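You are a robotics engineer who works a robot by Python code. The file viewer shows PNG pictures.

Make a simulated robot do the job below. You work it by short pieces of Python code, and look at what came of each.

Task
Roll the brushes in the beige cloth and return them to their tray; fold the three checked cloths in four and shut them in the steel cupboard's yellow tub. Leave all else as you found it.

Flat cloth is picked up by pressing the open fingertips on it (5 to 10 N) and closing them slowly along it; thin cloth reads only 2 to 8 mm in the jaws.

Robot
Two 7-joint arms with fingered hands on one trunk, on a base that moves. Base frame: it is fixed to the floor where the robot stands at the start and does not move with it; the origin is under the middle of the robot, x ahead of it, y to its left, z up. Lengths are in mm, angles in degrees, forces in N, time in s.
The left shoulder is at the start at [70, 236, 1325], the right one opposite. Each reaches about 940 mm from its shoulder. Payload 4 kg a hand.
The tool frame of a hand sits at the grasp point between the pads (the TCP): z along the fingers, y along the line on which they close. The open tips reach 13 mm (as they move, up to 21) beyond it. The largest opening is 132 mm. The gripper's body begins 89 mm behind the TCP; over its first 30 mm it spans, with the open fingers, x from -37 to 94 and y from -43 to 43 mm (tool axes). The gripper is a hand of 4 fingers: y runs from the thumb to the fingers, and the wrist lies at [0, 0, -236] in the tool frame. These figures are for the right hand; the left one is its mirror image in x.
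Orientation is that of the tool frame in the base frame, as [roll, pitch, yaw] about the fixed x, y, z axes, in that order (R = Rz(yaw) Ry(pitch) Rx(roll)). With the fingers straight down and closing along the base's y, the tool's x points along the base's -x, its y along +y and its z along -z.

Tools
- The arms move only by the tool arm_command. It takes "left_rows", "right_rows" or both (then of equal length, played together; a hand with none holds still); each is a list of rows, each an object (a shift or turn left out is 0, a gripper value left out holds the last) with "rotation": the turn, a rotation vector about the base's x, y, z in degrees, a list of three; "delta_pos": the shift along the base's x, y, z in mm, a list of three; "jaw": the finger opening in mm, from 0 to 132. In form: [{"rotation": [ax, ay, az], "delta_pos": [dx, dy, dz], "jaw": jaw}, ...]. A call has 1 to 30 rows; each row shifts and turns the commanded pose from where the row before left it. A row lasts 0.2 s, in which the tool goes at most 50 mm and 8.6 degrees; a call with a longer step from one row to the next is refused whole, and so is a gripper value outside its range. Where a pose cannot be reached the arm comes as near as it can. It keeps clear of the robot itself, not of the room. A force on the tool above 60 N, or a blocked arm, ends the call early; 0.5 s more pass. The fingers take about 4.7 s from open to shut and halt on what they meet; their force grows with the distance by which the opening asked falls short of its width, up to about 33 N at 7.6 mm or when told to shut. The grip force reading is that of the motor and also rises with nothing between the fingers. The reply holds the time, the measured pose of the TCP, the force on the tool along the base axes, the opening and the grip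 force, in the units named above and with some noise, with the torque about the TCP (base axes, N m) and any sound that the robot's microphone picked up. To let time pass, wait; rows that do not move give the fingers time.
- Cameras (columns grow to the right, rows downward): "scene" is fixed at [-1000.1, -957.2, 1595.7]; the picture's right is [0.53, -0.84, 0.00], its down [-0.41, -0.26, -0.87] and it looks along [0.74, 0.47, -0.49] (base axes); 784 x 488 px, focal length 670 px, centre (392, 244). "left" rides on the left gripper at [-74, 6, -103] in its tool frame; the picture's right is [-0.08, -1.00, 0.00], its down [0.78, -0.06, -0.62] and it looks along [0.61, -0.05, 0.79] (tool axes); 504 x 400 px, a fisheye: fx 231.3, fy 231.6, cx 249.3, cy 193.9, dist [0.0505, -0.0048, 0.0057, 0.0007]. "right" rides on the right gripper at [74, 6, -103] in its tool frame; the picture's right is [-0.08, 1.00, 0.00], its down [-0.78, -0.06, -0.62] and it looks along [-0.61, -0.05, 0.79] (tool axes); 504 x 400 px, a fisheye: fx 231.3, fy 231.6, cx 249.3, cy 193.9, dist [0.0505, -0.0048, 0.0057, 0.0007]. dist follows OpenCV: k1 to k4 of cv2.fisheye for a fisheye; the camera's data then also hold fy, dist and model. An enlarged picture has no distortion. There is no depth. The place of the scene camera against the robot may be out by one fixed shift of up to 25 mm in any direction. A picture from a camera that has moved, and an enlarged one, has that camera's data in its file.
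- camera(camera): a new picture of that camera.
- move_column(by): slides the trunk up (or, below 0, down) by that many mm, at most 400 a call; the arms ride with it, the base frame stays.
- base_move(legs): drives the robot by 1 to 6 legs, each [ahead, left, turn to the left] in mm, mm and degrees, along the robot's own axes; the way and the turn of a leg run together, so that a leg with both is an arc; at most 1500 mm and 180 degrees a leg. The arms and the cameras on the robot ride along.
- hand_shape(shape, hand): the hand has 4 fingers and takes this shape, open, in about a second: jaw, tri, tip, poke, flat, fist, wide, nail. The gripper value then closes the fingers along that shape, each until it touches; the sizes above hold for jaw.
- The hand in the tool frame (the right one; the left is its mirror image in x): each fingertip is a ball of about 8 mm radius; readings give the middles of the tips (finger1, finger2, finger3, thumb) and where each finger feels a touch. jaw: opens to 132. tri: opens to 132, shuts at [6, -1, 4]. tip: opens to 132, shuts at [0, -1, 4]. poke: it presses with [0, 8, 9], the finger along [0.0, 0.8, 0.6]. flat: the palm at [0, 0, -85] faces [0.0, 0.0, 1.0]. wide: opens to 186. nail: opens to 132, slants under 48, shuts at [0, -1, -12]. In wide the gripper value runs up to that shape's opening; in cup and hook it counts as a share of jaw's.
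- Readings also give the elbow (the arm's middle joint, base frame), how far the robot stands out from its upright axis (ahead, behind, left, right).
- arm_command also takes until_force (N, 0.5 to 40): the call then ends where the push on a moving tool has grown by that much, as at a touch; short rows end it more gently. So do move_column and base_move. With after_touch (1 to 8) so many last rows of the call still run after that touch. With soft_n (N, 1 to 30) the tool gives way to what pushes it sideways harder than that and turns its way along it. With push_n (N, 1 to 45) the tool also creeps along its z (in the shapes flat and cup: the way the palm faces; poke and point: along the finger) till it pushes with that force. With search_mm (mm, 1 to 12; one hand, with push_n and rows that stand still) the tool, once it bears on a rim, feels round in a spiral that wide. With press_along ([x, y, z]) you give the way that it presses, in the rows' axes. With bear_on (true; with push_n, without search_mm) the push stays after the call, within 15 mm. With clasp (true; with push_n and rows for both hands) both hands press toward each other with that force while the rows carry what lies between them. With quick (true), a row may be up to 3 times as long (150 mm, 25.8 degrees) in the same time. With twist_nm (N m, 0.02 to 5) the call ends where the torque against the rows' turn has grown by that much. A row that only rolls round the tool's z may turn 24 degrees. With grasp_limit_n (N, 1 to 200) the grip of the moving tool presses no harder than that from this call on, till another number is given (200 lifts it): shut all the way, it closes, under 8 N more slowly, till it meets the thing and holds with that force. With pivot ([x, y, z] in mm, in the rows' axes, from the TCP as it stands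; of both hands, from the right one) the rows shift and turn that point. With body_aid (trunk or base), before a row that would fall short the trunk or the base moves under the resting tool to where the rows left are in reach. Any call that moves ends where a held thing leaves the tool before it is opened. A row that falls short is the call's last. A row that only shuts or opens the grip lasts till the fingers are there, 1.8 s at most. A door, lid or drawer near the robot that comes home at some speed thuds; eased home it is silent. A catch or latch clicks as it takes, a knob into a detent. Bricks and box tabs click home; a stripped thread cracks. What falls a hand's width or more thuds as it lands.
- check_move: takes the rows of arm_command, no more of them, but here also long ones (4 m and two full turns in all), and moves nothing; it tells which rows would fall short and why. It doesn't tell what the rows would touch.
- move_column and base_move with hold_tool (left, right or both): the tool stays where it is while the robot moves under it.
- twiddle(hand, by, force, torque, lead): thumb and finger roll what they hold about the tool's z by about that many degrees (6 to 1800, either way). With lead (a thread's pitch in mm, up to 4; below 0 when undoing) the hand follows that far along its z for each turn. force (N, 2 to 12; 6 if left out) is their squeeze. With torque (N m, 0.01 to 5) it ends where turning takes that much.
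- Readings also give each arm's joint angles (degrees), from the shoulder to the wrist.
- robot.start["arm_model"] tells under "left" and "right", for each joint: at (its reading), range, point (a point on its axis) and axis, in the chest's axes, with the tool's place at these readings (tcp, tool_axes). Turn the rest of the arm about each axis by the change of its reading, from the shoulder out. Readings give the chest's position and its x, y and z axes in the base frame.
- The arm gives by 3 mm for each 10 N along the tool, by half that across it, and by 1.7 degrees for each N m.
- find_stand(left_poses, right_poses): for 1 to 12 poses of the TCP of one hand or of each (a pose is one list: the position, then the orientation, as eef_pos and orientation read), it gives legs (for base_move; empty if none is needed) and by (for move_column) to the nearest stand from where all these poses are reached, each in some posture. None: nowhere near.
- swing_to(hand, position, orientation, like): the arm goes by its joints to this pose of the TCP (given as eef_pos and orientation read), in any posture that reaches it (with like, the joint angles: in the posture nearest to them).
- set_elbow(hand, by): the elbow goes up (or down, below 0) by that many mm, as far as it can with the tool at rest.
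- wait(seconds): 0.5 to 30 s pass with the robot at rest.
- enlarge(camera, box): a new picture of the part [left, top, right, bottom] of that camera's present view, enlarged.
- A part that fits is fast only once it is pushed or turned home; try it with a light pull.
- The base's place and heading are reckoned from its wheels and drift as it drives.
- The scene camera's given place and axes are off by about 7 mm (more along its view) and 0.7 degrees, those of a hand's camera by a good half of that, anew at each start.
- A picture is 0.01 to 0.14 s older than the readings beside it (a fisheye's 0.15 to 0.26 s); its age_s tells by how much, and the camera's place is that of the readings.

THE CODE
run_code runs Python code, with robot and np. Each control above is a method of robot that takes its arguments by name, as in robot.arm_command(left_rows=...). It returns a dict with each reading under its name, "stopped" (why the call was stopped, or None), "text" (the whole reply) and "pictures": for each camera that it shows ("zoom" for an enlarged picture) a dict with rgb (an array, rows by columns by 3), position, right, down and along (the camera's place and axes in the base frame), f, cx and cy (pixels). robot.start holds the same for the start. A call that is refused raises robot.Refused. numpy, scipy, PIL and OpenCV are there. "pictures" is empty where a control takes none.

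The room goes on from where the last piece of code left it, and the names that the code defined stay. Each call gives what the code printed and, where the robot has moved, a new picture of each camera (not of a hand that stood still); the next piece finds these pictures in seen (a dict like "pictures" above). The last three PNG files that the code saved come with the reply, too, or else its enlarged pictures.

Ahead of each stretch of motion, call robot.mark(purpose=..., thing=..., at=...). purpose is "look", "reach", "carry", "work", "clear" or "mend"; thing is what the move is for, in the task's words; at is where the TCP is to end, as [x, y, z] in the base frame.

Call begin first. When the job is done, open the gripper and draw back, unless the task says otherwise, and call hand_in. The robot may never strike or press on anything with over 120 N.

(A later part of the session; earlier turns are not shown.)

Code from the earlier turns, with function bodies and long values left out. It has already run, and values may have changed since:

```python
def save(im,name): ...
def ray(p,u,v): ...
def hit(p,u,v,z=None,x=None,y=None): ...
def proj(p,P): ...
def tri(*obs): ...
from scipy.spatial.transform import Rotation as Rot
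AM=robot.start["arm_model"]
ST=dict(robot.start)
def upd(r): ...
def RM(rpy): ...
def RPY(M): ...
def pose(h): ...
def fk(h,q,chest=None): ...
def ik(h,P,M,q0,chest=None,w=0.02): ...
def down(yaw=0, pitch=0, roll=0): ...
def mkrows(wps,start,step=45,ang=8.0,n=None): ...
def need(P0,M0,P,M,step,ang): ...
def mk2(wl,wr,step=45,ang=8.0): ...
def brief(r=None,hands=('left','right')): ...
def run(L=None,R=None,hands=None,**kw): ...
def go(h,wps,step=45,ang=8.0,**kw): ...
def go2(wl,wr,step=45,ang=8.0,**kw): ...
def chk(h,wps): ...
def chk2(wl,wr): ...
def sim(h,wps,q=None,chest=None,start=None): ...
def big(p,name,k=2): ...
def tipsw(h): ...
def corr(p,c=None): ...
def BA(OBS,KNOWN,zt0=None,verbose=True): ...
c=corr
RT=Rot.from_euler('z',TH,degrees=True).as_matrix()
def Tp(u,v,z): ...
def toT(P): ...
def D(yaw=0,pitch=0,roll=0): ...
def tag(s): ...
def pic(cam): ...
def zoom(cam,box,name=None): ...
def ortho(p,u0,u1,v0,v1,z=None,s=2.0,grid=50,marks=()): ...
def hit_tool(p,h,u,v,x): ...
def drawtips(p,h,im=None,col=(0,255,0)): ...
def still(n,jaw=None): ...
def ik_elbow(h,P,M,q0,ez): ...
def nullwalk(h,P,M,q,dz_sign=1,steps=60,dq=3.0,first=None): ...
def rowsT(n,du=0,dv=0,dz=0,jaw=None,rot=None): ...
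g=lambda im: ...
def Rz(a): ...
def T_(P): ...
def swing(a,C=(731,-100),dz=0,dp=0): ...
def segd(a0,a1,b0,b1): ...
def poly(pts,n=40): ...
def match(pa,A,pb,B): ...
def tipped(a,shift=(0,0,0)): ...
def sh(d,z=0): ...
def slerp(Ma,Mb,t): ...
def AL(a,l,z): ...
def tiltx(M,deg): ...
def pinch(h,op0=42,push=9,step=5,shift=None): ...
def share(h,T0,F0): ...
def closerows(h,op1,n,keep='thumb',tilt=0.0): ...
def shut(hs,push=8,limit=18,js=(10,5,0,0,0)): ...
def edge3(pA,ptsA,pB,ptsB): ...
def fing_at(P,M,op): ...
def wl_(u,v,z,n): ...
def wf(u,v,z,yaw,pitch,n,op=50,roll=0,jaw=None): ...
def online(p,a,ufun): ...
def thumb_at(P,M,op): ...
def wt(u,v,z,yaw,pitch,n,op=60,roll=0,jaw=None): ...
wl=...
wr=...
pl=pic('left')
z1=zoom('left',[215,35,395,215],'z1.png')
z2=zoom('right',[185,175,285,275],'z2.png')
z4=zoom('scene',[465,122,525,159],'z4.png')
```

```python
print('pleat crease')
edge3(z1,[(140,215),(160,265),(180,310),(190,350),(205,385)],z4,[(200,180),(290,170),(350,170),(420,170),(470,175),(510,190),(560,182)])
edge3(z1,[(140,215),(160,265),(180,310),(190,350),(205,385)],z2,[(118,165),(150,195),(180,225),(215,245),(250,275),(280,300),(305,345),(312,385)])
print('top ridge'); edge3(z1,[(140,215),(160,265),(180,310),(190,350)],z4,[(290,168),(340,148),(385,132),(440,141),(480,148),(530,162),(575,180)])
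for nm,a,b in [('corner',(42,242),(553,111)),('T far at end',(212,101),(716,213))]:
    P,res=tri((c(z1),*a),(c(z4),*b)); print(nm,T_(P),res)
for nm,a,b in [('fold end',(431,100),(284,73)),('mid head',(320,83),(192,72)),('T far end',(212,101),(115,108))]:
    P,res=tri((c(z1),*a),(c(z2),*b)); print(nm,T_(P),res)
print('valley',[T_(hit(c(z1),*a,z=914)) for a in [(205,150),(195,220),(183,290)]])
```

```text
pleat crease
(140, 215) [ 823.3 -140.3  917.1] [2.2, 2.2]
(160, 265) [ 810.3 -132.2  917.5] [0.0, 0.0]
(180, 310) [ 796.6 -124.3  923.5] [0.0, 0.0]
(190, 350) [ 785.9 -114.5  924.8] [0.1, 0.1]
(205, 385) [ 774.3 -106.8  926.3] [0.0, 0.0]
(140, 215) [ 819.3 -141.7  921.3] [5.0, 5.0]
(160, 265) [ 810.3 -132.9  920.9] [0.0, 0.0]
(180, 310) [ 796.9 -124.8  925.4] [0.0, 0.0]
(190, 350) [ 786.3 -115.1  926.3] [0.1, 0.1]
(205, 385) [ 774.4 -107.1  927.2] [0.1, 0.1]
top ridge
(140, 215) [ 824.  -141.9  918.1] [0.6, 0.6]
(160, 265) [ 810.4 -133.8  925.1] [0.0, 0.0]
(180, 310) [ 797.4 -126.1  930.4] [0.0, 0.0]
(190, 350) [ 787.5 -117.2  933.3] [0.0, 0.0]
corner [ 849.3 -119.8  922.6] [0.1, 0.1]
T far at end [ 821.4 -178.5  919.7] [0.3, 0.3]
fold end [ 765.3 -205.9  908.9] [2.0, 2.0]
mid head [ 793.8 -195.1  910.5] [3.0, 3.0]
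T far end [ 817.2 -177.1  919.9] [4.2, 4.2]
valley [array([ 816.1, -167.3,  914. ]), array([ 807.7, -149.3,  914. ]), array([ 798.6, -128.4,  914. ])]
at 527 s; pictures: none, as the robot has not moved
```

```python
w=[wt(812,-158,945,-52,14,4),wt(815,-155,924,-50,14,3),wt(812,-135,922,-50,14,3),wt(806,-112,923,-50,14,3),wt(800,-90,926,-50,14,3),wt(796,-74,933,-50,14,2)]
r=chk('left',w+[wt(783,-20,937,-50,14,4),wt(762,60,938,-50,14,6)])
if 'every row' in r['text']:
    robot.mark(purpose='work',thing='beige cloth',at=w[-1][0].tolist())
    r=go('left',w,until_force=6)
    print([T_(p) for p in tipsw('left')])
    z=zoom('scene',[415,105,535,180],'z.png')
    z1=zoom('left',[170,60,410,300],'z1.png')
    z2=zoom('right',[175,175,285,285],'z2.png')
```

```text
every row is in reach
left fingertips at the last pose, as now bent (base frame): [[839.0, -8.0, 955.0], [827.0, 11.0, 951.0], [815.0, 31.0, 947.0], [764.0, -31.0, 939.0]]
l p [812.3, -145.8, 944.2] o [168.8, 8.8, 122.2] F [-0.5, 0.3, 0.6] op 59.0 g 0.0 q [39, 0, -13, 54, -22, -77, 73]
  > left joints allow a turn about the tool's z of: [360.0, -160.0]
  > stops so far: 1, the hardest at 64 N
[array([867.9, -40.3, 950.4]), array([853.3, -23.7, 947. ]), array([839.1,  -5. , 941.5]), array([795.5, -72.2, 932.7])]
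at 533 s; pictures: scene, left, z.png, z1.png, z2.png
```

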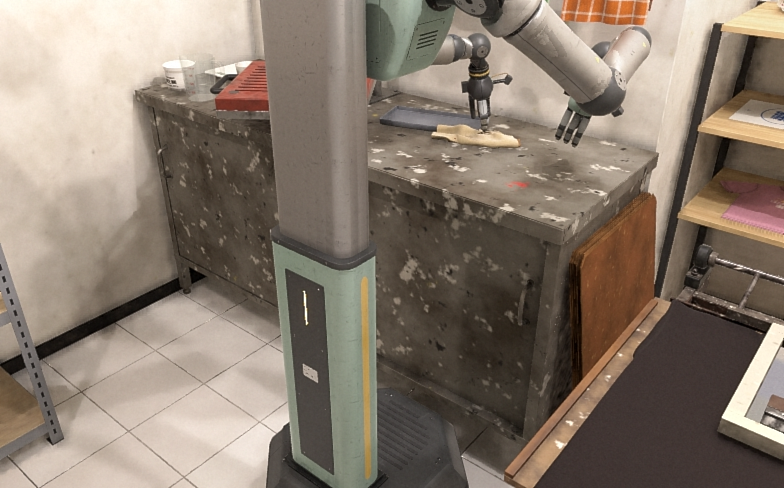

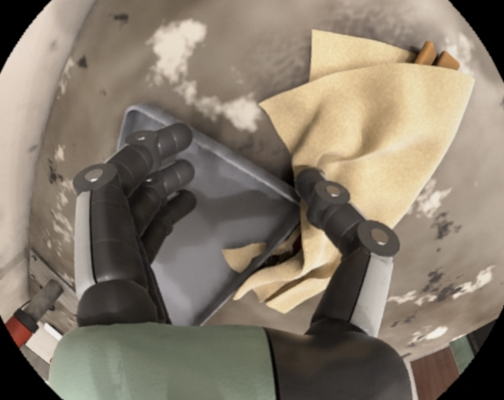

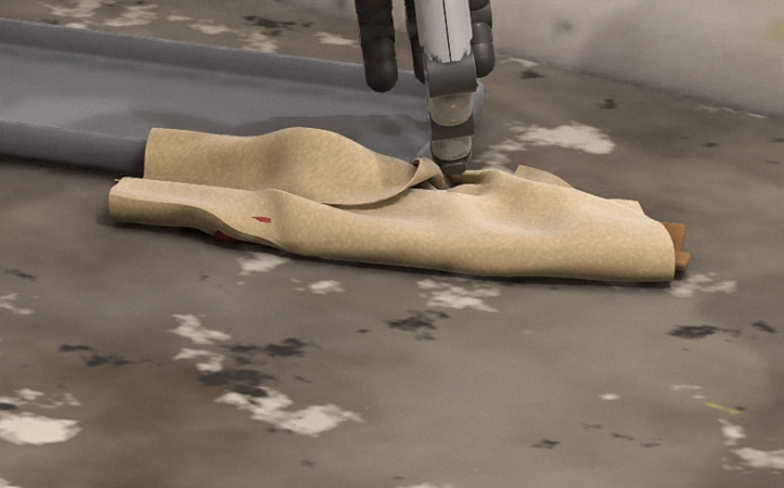

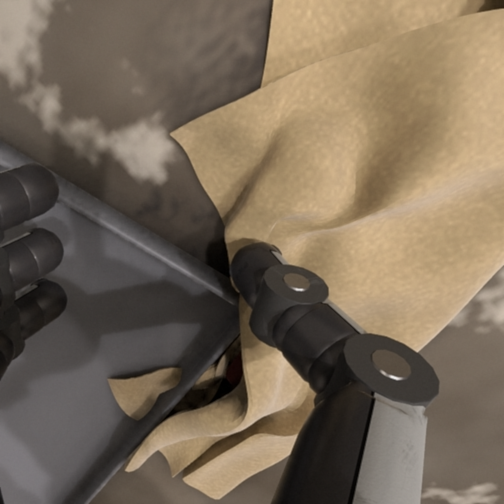

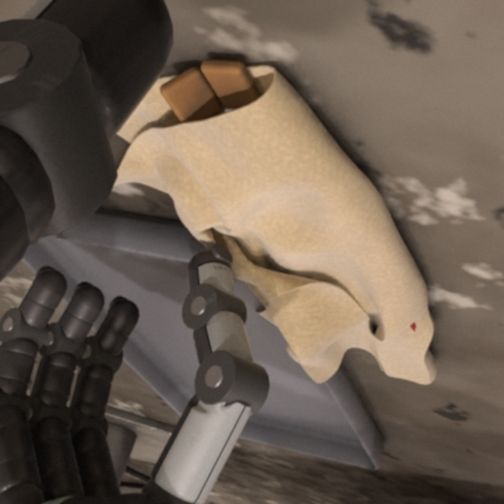

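```python
w=[wt(805,-78,929,-53,16,2),wt(816,-92,922,-57,19,3),wt(830,-112,918,-62,22,3),wt(842,-132,917,-66,24,3)]
r=chk('left',w)
if 'every row' in r['text']:
    robot.mark(purpose='work',thing='beige cloth',at=w[-1][0].tolist())
    r=go('left',w,until_force=6)
    print([T_(p) for p in tipsw('left')])
    z=zoom('scene',[415,105,535,180],'z.png')
    z1=zoom('left',[220,70,460,310],'z1.png')
    z2=zoom('right',[165,165,285,285],'z2.png')
```

```text
every row is in reach
left fingertips at the last pose, as now bent (base frame): [[895.0, -232.0, 948.0], [889.0, -210.0, 945.0], [883.0, -188.0, 940.0], [820.0, -233.0, 918.0]]
l p [854.0, -220.7, 935.5] o [158.3, 9.6, 105.4] F [0.2, -0.1, -0.1] op 59.2 g 0.0 q [48, -4, -28, 37, -15, -59, 65]
  > left joints allow a turn about the tool's z of: [280.0, -110.0]
  > stops so far: 1, the hardest at 64 N
[array([ 916.9, -121.9,  948.9]), array([ 907.7, -101.9,  945.1]), array([899.9, -79.8, 939.3]), array([ 842.9, -132.4,  917.4])]
at 538 s; pictures: scene, left, z.png, z1.png, z2.png
```

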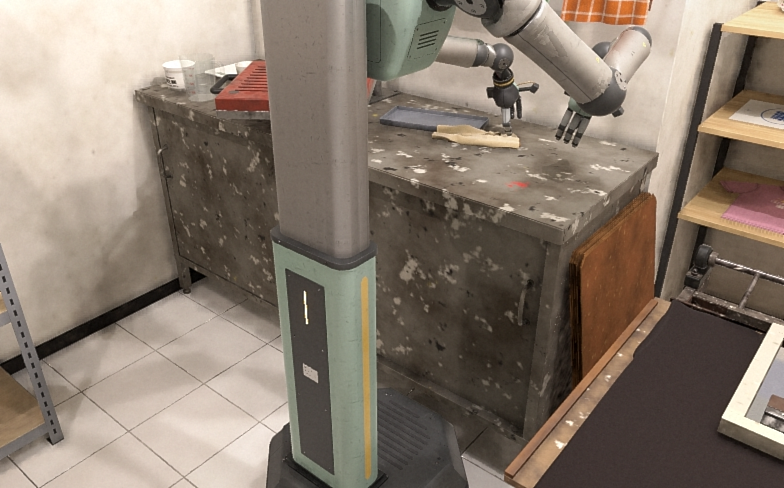

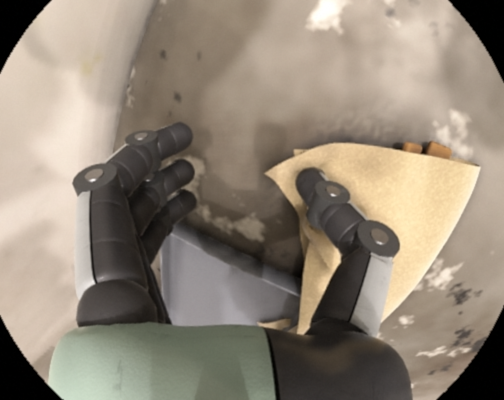

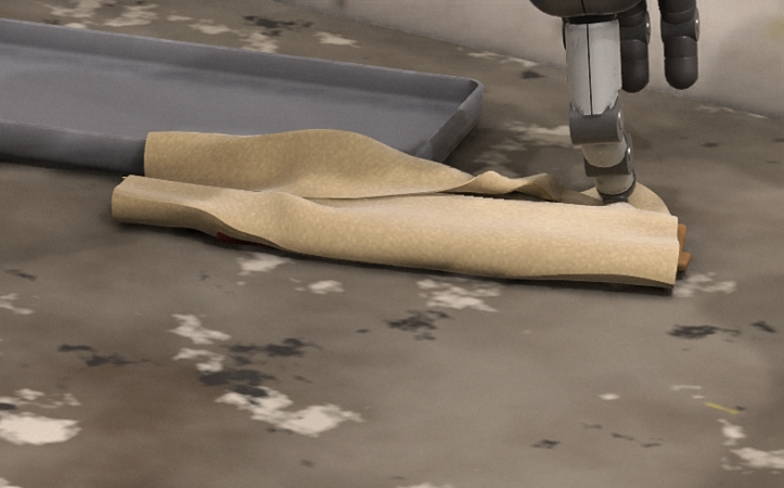

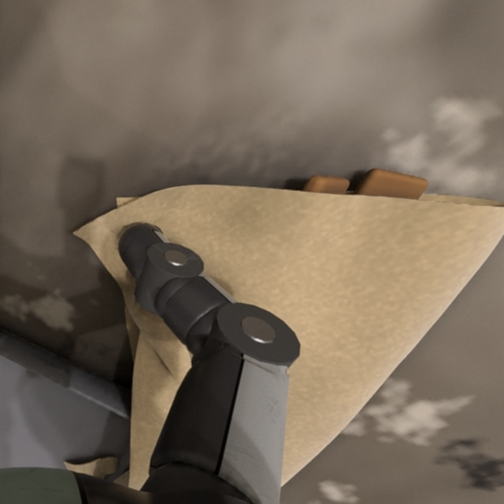

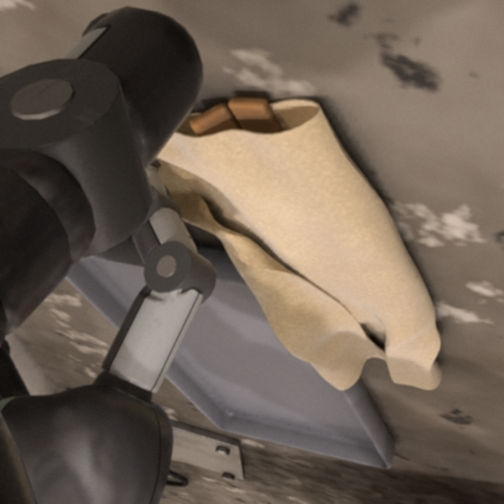

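```python
w=[wt(843,-133,935,-66,23,2),wt(810,-135,955,-62,19,2),wt(762,-128,950,-55,16,3)]
r=chk('left',w)
if 'every row' in r['text']:
    robot.mark(purpose='work',thing='beige cloth',at=w[-1][0].tolist())
    r=go('left',w)
    print([T_(p) for p in tipsw('left')])
    z4=zoom('scene',[455,120,515,157],'z4.png')
    z1=zoom('left',[150,40,370,260],'z1.png')
    z2=zoom('right',[175,170,285,280],'z2.png')
```

```text
every row is in reach
left fingertips at the last pose, as now bent (base frame): [[817.0, -202.0, 970.0], [807.0, -182.0, 966.0], [797.0, -162.0, 962.0], [741.0, -218.0, 951.0]]
l p [773.1, -199.5, 962.9] o [166.5, 9.3, 116.9] F [0.3, 0.3, -0.3] op 59.2 g 0.0 q [33, -3, -18, 66, -20, -82, 73]
  > left joints allow a turn about the tool's z of: [360.0, -130.0]
  > stops so far: 1, the hardest at 64 N
[array([ 835.6, -102.2,  970.9]), array([822.6, -84.4, 967.2]), array([810.3, -64.4, 961.5]), array([ 761.4, -127.5,  949.9])]
at 539 s; pictures: scene, left, z4.png, z1.png, z2.png
```

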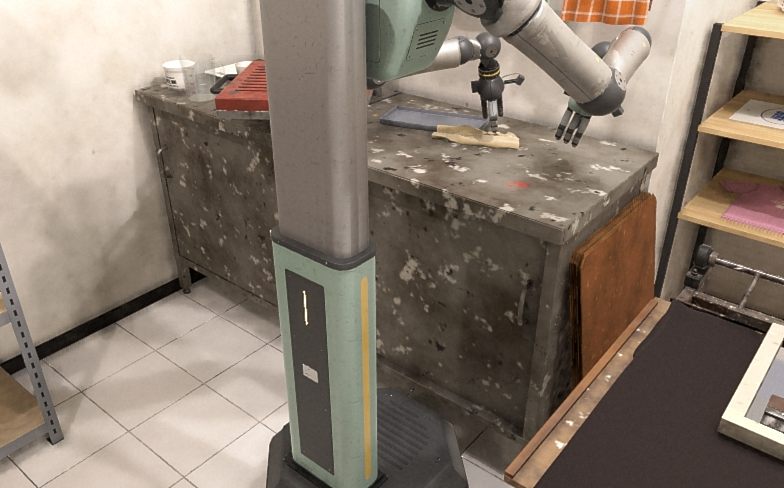

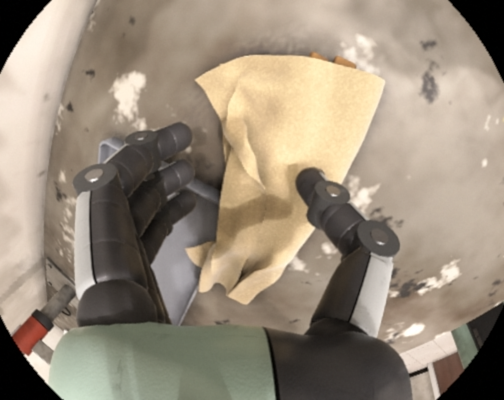

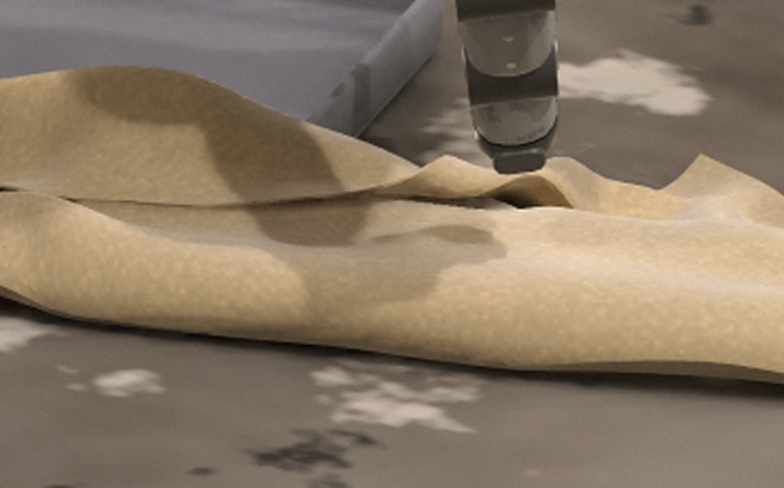

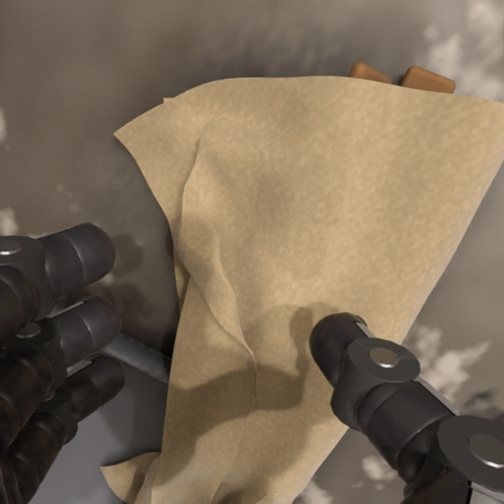

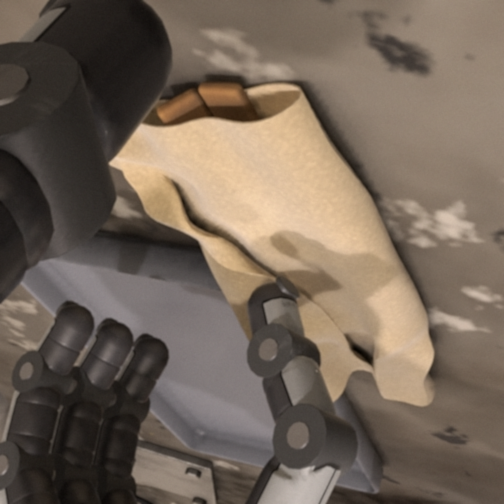

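```python
print([T_(hit(c(z1),*a,z=925)) for a in [(182,225),(225,282),(255,365),(256,440)]])
w=[wt(772,-112,931,-58,16,3),wt(790,-104,926,-60,17,3),wt(806,-97,921,-62,19,3),wt(825,-90,918,-64,22,3),wt(842,-85,917,-66,24,3)]
r=chk('left',w)
if 'every row' in r['text']:
    r=go('left',w,until_force=5)
    print([T_(p) for p in tipsw('left')])
    z=zoom('scene',[415,105,535,180],'z.png')
    z1=zoom('left',[220,50,460,290],'z1.png')
    z2=zoom('right',[165,165,285,285],'z2.png')
```

```text
[array([ 825.1, -110. ,  925. ]), array([ 800.1, -105.2,  925. ]), array([768.7, -87.9, 925. ]), array([742.8, -60.5, 925. ])]
every row is in reach
left fingertips at the last pose, as now bent (base frame): [[900.0, -184.0, 948.0], [894.0, -162.0, 945.0], [888.0, -140.0, 940.0], [825.0, -185.0, 918.0]]
l p [859.5, -173.4, 935.7] o [158.0, 9.2, 105.1] F [-0.4, 0.0, 0.2] op 59.5 g 0.2 q [45, 1, -25, 42, -20, -60, 65]
  > left joints allow a turn about the tool's z of: [350.0, -140.0]
  > stops so far: 1, the hardest at 64 N
[array([916.6, -74.6, 949.2]), array([907.6, -54.5, 945.4]), array([899.8, -32.3, 939.9]), array([842.3, -84.7, 918.4])]
at 544 s; pictures: scene, left, z.png, z1.png, z2.png
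```

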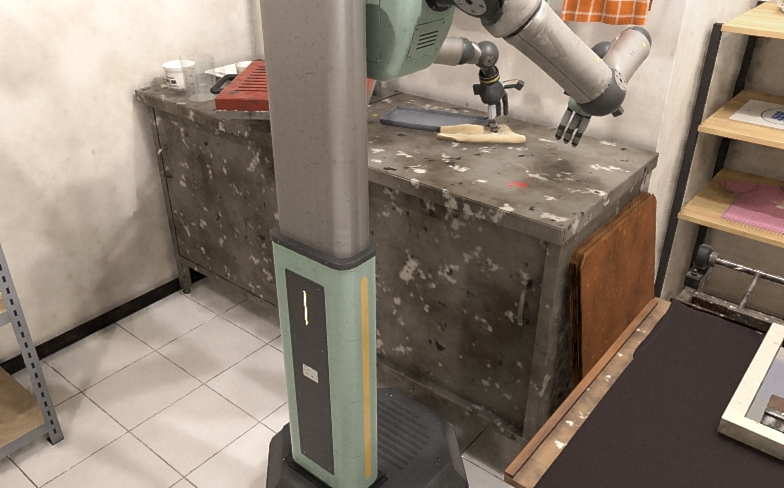

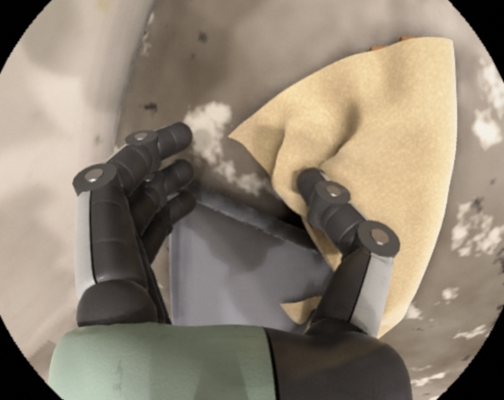

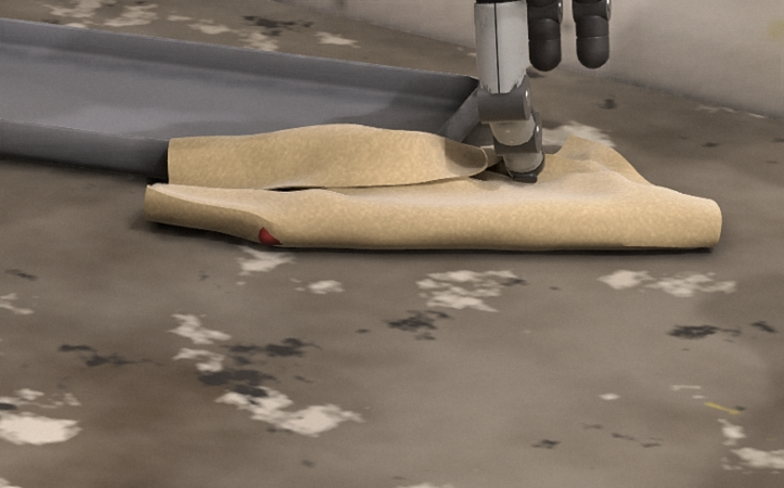

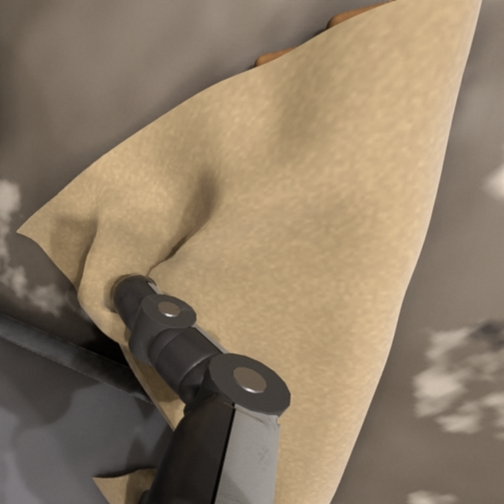

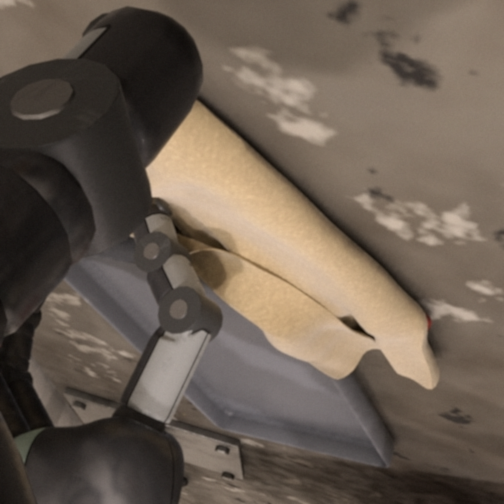

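```python
print(ST['trunk travel left (down, up)'],ST['chest position'],T_(ST['left_elbow']))
w=[wt(843,-84,940,-66,23,2,jaw=66),(Tp(835,-75,975),D(-60,14,0),90,4),(Tp(812,-85,972),D(-55,8,0),115,4)]
r=chk('left',w)
if 'every row' in r['text']:
    robot.mark(purpose='reach',thing='brushes in the beige cloth',at=Tp(812,-85,918).tolist())
    r=go('left',w)
    print([T_(p) for p in tipsw('left')])
    pl=pic('left')
    z=zoom('scene',[415,105,535,180],'z.png')
    z2=zoom('right',[165,165,285,285],'z2.png')
    save(ortho(pl,660,940,-240,120,z=915,s=2.5,marks=[T_(p) for p in tipsw('left')]),'a.png')
```

```text
[-927.0, 13.0] [89.0, -195.7, 1447.6] [ 443.    44.5 1224.1]
every row is in reach
left fingertips at the last pose, as now bent (base frame): [[840.0, -185.0, 973.0], [829.0, -164.0, 971.0], [818.0, -144.0, 968.0], [761.0, -201.0, 964.0]]
l p [795.1, -182.4, 971.6] o [173.4, 4.6, 117.7] F [0.1, 0.0, 0.1] op 114.0 g 0.0 q [43, -5, -10, 51, -25, -86, 71]
  > left joints allow a turn about the tool's z of: [360.0, -170.0]
  > stops so far: 1, the hardest at 64 N
[array([879. , -67. , 976.2]), array([866.5, -48. , 973.8]), array([852. , -30.1, 972.2]), array([ 757.2, -124.3,  960.7])]
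at 547 s; pictures: scene, left, z.png, z2.png, a.png
```

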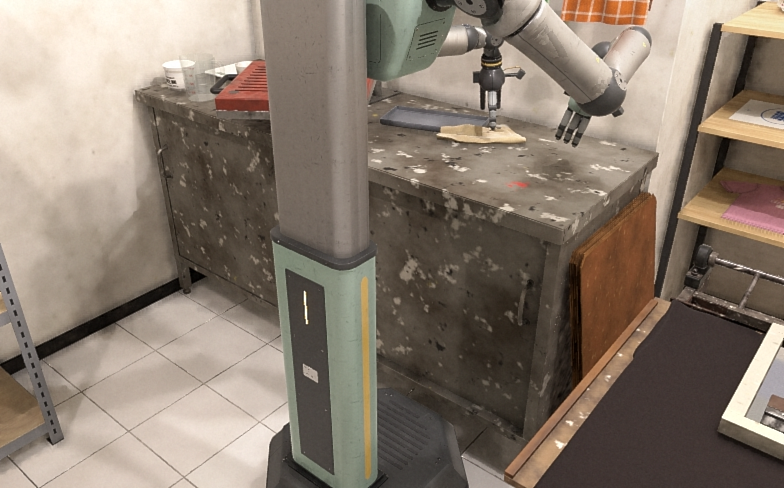

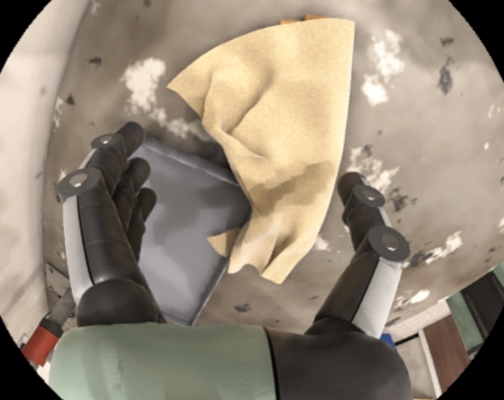

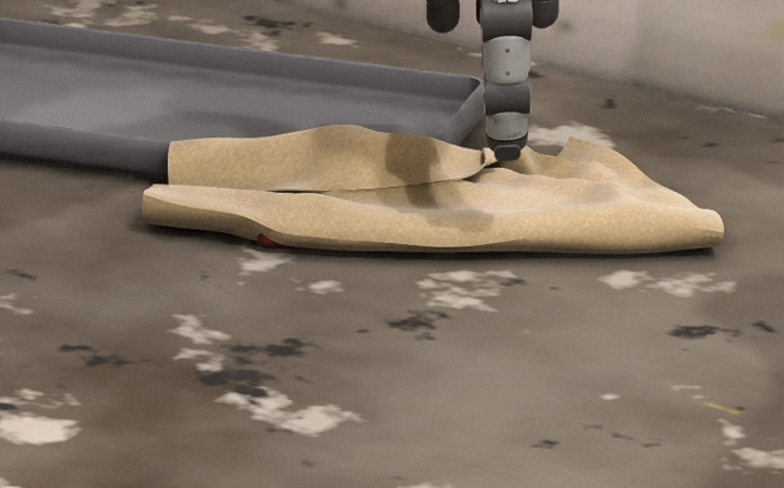

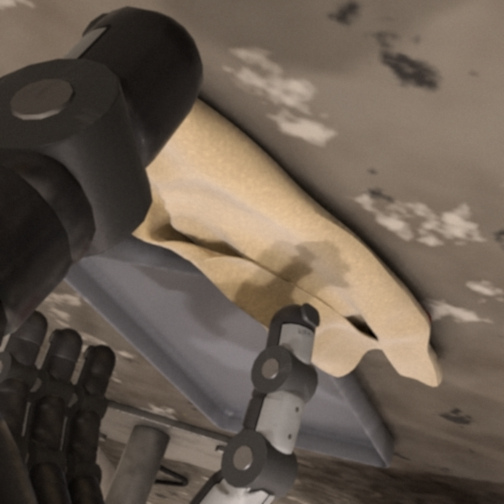

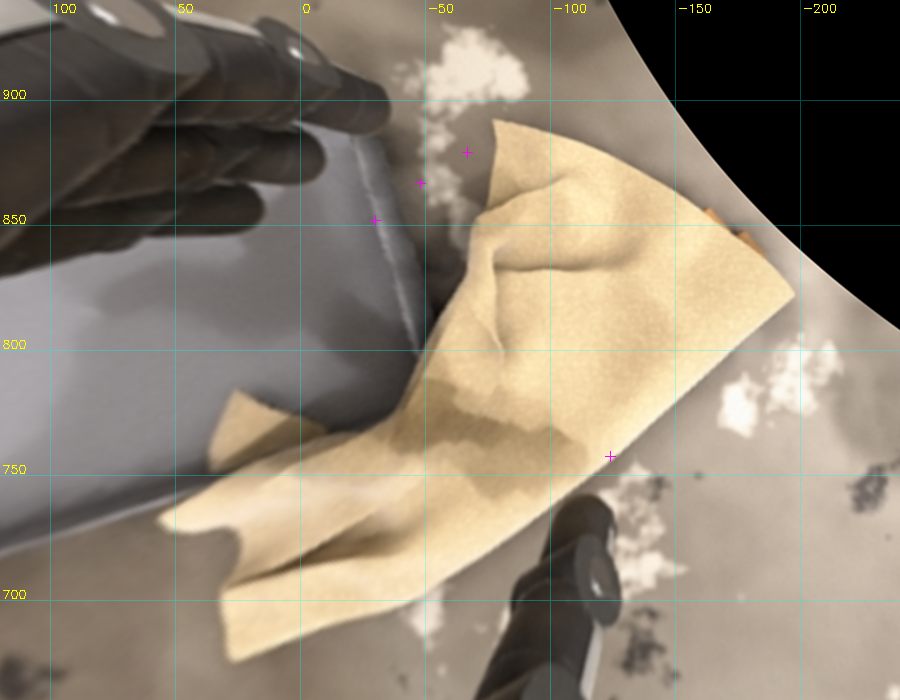

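```python
Mg=D(-51,0,0)
r=chk('left',[(Tp(826,-113,960),Mg,125),(Tp(826,-113,918),Mg,125)])
print(robot.find_stand(left_poses=[list(map(float,Tp(826,-113,918)))+list(map(float,Rot.from_matrix(Mg).as_euler('xyz',degrees=True)))])['text'])
```

```text
left hand would fall short: row 1, 2 (row 1: the arm is stretched; short by 3.0 mm and 1.0 degrees; the last pose is in reach with the trunk moved by -100.0 mm; with body_aid the robot looks for a place from which the rows are in reach)
left fingertips at the last pose, as now bent (base frame): [[874.0, -195.0, 913.0], [862.0, -176.0, 913.0], [849.0, -157.0, 913.0], [750.0, -247.0, 915.0]]
legs: [[0.0, 0.0, -30.0]]
by: -200.0
at 547 s; pictures: scene
```

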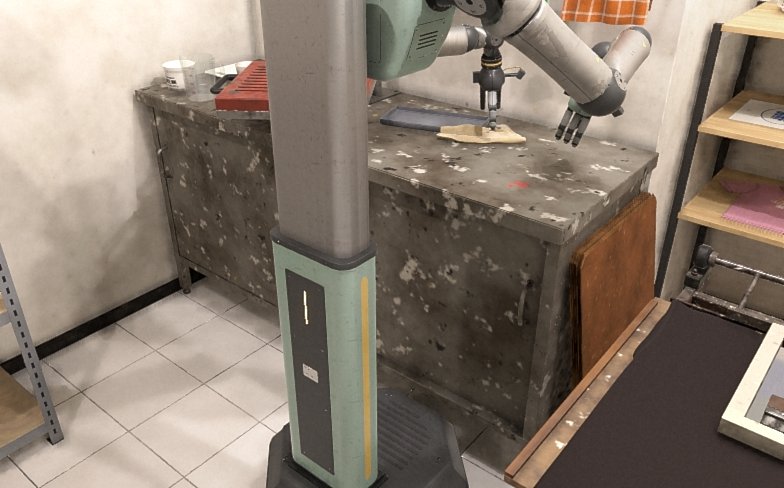

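```python
zz=zoom('scene',[370,90,540,190],'z.png')
print(AM['left']['range'])
def dryer_gap(pts):
    # distance of upper arm and forearm to the dryer's right top edge and front top edge
    E1=(Tp(486,139,1043),Tp(795,350,1043)); E2=(Tp(486,139,1043),Tp(330,370,1043))
    return [round(min(segd(a,b,*E1),segd(a,b,*E2))) for a,b in((pts[1],pts[3]),(pts[3],pts[5]))]
def simT(h,wps,dz=0,q=None,start=None):
    ch=(np.array(ST['chest position'])+[0,0,dz],np.array(ST['chest axes']).T)
    q=np.array(ST[h+'_joint angles'] if q is None else q);P,M=start or pose(h)
    q,_,_=ik(h,P,M,q,ch,w=0.1)
    for w in wps:
        for r in mkrows([w],(P,M),40,8):
            P=P+r['delta_pos'];M=Rot.from_rotvec(r['rotation'],degrees=True).as_matrix()@M
            q,e,a=ik(h,P,M,q,ch,w=0.1)
        pts=fk(h,q,ch)[2]
        print(T_(P),q.round(),round(e,1),round(a,1),'elbow',T_(pts[3]).round(),dryer_gap(pts))
    return q
def tilted(yaw,up):
    M=D(yaw,0,0); xb=RT@np.array([np.cos(np.radians(yaw)),np.sin(np.radians(yaw)),0])  # towards the heads
    ax=np.cross(xb,[0,0,1]); return Rot.from_rotvec(ax*np.radians(up)).as_matrix()@M
def swingpose(A,yaw,R,y,z,up):
    a=np.radians(yaw); xb=np.array([np.cos(a),np.sin(a)]); yb=np.array([-np.sin(a),np.cos(a)])
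    G=np.array(A)+R*xb+y*yb; return Tp(G[0],G[1],z),tilted(yaw,up)
w=[(Tp(826,-113,918),Mg,None),(Tp(740,-106,925),Mg,None)]+[(*swingpose((685,17),a,125,-30,965,10),None) for a in (-40,0,45,85)]+[(*swingpose((685,17),88,125,-30,922,0),None)]
for dz in (-100,-60,0):
    print(dz); simT('left',w,dz)
```

```text
[[-66.0, 170.0], [-23.0, 147.0], [-147.0, 147.0], [2.0, 144.0], [-84.0, 84.0], [-115.0, 115.0], [-172.0, 172.0]]
-100
[ 826. -113.  918.] [ 57. -10.  -7.  31. -17. -89.  68.] 0.2 0.0 elbow [ 484.  -14. 1190.] [212, 212]
[ 740. -106.  925.] [  36.  -12.   -5.   70.  -22. -108.   71.] 0.0 0.0 elbow [ 403.  -20. 1089.] [185, 183]
[761.5 -86.3 965. ] [  34.  -12.    1.   79.  -19. -106.   73.] 0.0 0.0 elbow [ 395.  -21. 1083.] [188, 180]
[810. -13. 965.] [  40.   -3.   -5.   71.   -3. -101.   99.] 0.0 0.0 elbow [ 425.   29. 1100.] [138, 135]
[794.6  84.2 965. ] [  39.    6.  -11.   73.   15. -105.  126.] 0.0 0.0 elbow [ 423.   83. 1099.] [101, 93]
[725.8 138.9 965. ] [  31.   11.   -5.   84.    5. -113.  170.] 7.0 0.9 elbow [ 384.  113. 1071.] [103, 67]
[719.3 140.9 922. ] [  29.    6.    6.   81.    6. -111.  164.] 0.0 0.0 elbow [ 377.   90. 1062.] [119, 59]
-60
[ 826. -113.  918.] [ 60. -11.  -8.  19. -11. -80.  64.] 0.7 0.1 elbow [ 491.  -18. 1246.] [257, 257]
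[ 740. -106.  925.] [  34.  -10.   -8.   66.  -17. -102.   68.] 0.1 0.0 elbow [ 398.  -10. 1123.] [191, 188]
[761.5 -86.3 965. ] [  32.  -10.   -1.   76.  -14. -100.   70.] 0.0 0.0 elbow [ 386.  -11. 1113.] [194, 184]
[810. -13. 965.] [ 38.  -3.  -7.  67.   3. -95.  94.] 0.0 0.0 elbow [ 417.   30. 1133.] [158, 153]
[794.6  84.2 965. ] [ 38.   5. -12.  68.  22. -99. 120.] 0.0 0.0 elbow [ 417.   78. 1133.] [129, 120]
[725.8 138.9 965. ] [  33.   15.  -20.   78.   39. -111.  147.] 0.0 0.0 elbow [ 387.  135. 1119.] [114, 98]
[719.3 140.9 922. ] [  30.    9.   -6.   73.   40. -106.  140.] 0.0 0.0 elbow [ 380.  102. 1106.] [125, 83]
0
[ 826. -113.  918.] [ 60. -12.  -8.  11.  -1. -69.  55.] 13.0 1.8 elbow [ 488.  -26. 1305.] [309, 302]
[ 740. -106.  925.] [ 34.  -9. -13.  58.  -2. -92.  56.] 0.1 0.0 elbow [ 394.   -7. 1179.] [220, 213]
[761.5 -86.3 965. ] [ 30.  -9.  -6.  70.   1. -92.  58.] 0.0 0.0 elbow [ 376.   -5. 1165.] [219, 205]
[810. -13. 965.] [ 37.  -5.  -7.  59.  19. -86.  80.] 0.0 0.0 elbow [ 414.   17. 1191.] [205, 196]
[794.6  84.2 965. ] [ 39.   1. -10.  57.  40. -88. 103.] 0.0 0.0 elbow [ 420.   51. 1195.] [188, 176]
[725.8 138.9 965. ] [  35.   11.  -23.   64.   64. -102.  124.] 0.0 0.0 elbow [ 399.  105. 1181.] [165, 147]
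[719.3 140.9 922. ] [ 33.   3.  -1.  59.  57. -94. 120.] 0.1 0.0 elbow [ 397.   70. 1175.] [173, 136]
at 547 s; pictures: z.png
```

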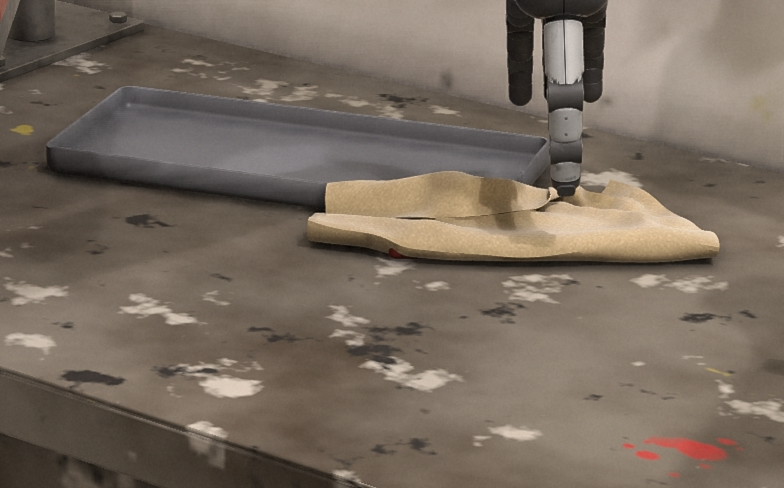

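```python
robot.mark(purpose='reach',thing='brushes in the beige cloth',at=Tp(817,-121,918).tolist())
r=upd(robot.move_column(by=-60,hold_tool='both')); brief(r)
Mg=D(-51,0.5,0)
w=[(Tp(817,-118,950),D(-51,2,0),95,5),(Tp(817,-121,934),Mg,95,3)]
r=chk('left',w+[(Tp(817,-121,915),Mg,95)])
if 'every row' in r['text']:
    r=go('left',w)
    print([T_(p) for p in tipsw('left')])
    pl=pic('left'); big(pl,'l.png')
    z=zoom('scene',[425,105,545,180],'z.png')
    save(ortho(pl,700,940,-240,40,z=912,s=3,marks=[T_(p) for p in tipsw('left')]),'a.png')
```

```text
l p [795.1, -182.4, 971.9] o [173.4, 4.6, 117.7] F [0.1, -0.1, 0.1] op 114.0 g 0.1 q [44, -7, -6, 59, -29, -95, 72]
r p [689.6, -456.0, 1005.3] o [-162.2, 16.7, -82.0] F [0.1, -0.6, 0.6] op 50.5 g 0.2 q [52, 35, -41, 80, -84, -24, -77]
  > stops so far: 1, the hardest at 64 N
every row is in reach
left fingertips at the last pose, as now bent (base frame): [[865.0, -202.0, 910.0], [853.0, -183.0, 910.0], [839.0, -164.0, 910.0], [740.0, -254.0, 911.0]]
l p [797.1, -218.1, 933.7] o [179.3, 0.4, 122.3] F [-0.1, 0.1, 0.1] op 94.2 g 0.0 q [54, -10, -9, 33, -20, -87, 72]
  > left joints allow a turn about the tool's z of: [260.0, -150.0]
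  > stops so far: 1, the hardest at 64 N
[array([ 874.2, -103.5,  930.1]), array([860.1, -86. , 928.9]), array([845.2, -68.4, 929.5]), array([ 773.7, -156.4,  930.3])]
at 551 s; pictures: scene, left, l.png, z.png, a.png
```

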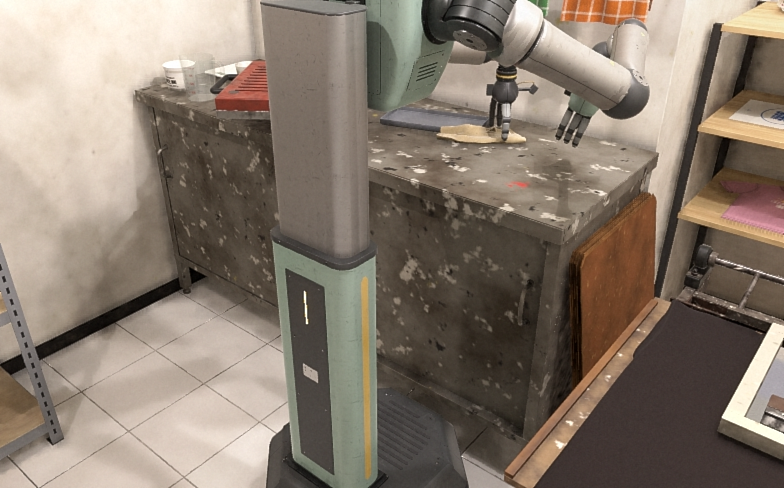

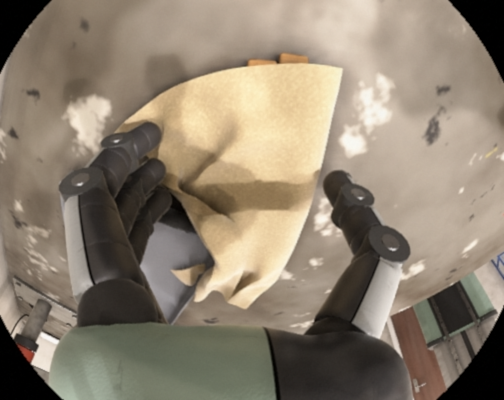

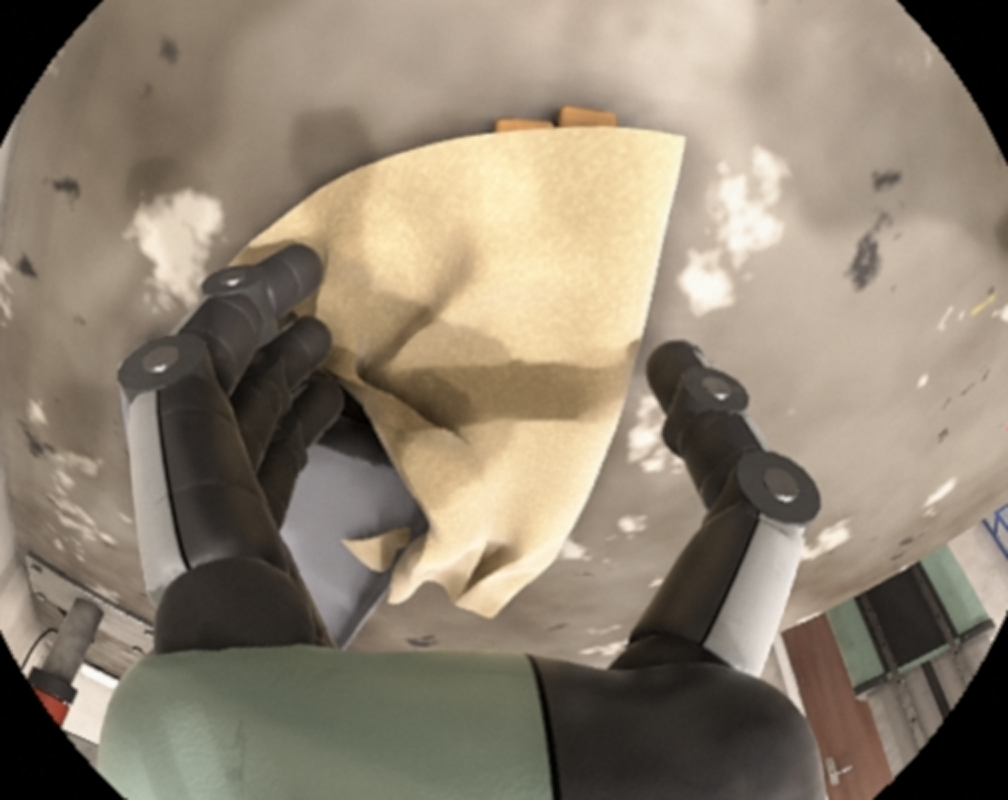

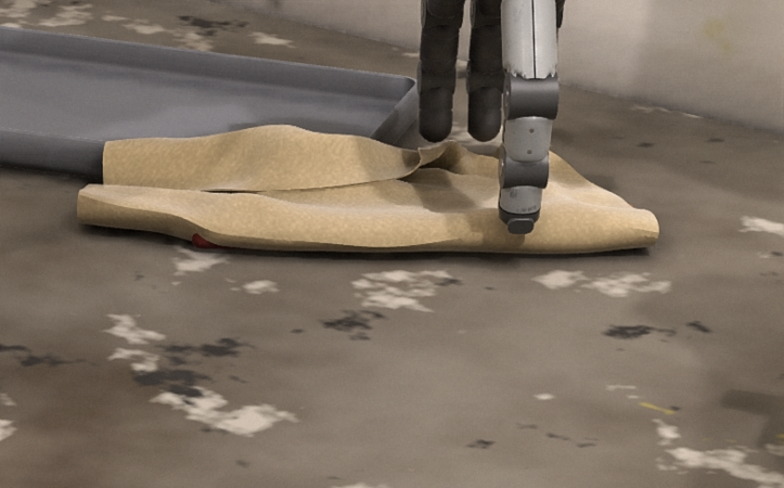

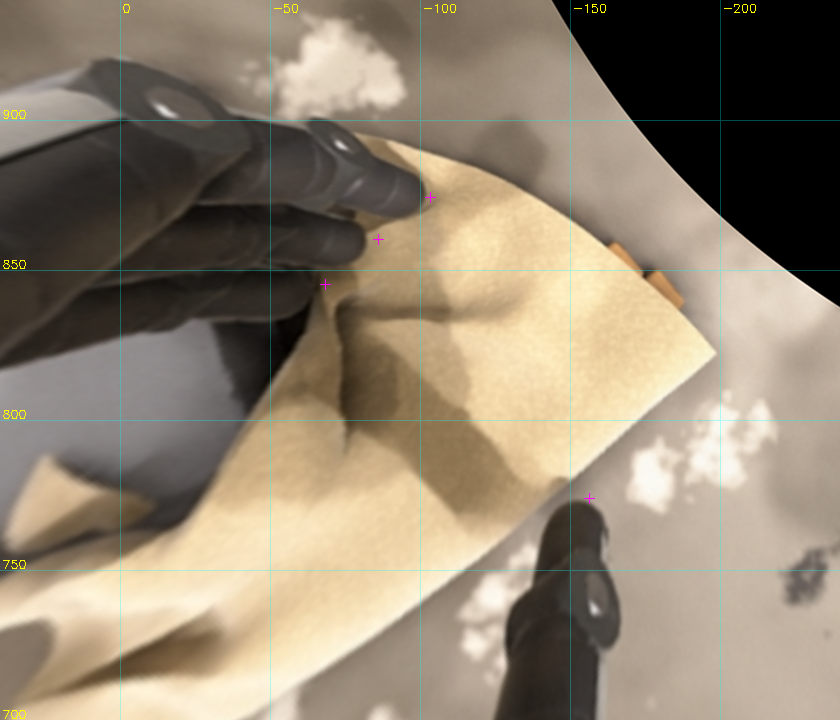

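```python
T0=np.array(ST['left_torque']);F0=np.array(ST['left_wrist_force'])
r=go('left',[(Tp(816,-122,920),Mg,None,3)])
r=run(L=still(4),push_n=4)
print(T_(pose('left')[0]),share('left',T0,F0),[T_(p) for p in tipsw('left')])
r=run(L=closerows('left',52,10,keep='thumb'),push_n=4,grasp_limit_n=9)
print(T_(pose('left')[0]),[T_(p) for p in tipsw('left')],ST.get('left_touch'))
pl=pic('left'); big(pl,'l.png')
z=zoom('scene',[425,105,545,180],'z.png')
z2=zoom('right',[165,165,285,285],'z2.png')
```

```text
l p [795.3, -219.4, 919.1] o [179.8, 0.3, 122.3] F [0.2, 0.3, 0.4] op 94.2 g 0.1 q [56, -10, -9, 29, -18, -84, 71]
  > left joints allow a turn about the tool's z of: [250.0, -140.0]
  > stops so far: 1, the hardest at 64 N
l p [796.2, -219.6, 915.5] o [179.5, 0.3, 122.3] F [-1.0, 0.4, 3.9] op 94.2 g 0.2 q [56, -10, -10, 27, -17, -83, 71]
  > left joints allow a turn about the tool's z of: [250.0, -140.0]
  > stops so far: 1, the hardest at 64 N
[ 816.8 -122.4  915.5] (np.float64(3.8), 'fingers', np.float64(3.9), 'thumb', np.float64(-0.1)) [array([ 874.4, -104.7,  910.6]), array([860.3, -87.2, 911.2]), array([844.5, -70. , 911.2]), array([ 773. , -158. ,  912.3])]
l p [778.2, -230.0, 916.2] o [179.5, 0.4, 122.3] F [0.3, 1.1, 4.6] op 44.5 g 1.9 q [51, -11, -10, 37, -20, -87, 74]
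  > left joints allow a turn about the tool's z of: [270.0, -160.0]
  > stops so far: 1, the hardest at 64 N
[ 800.2 -134.8  916.2] [array([ 837.7, -133.9,  911.6]), array([ 823.7, -116. ,  910.6]), array([809.7, -96.9, 911.8]), array([ 777.5, -154. ,  912.7])] [None, None, None, [0.1, -20.6, 1.5]]
at 557 s; pictures: scene, left, l.png, z.png, z2.png
```

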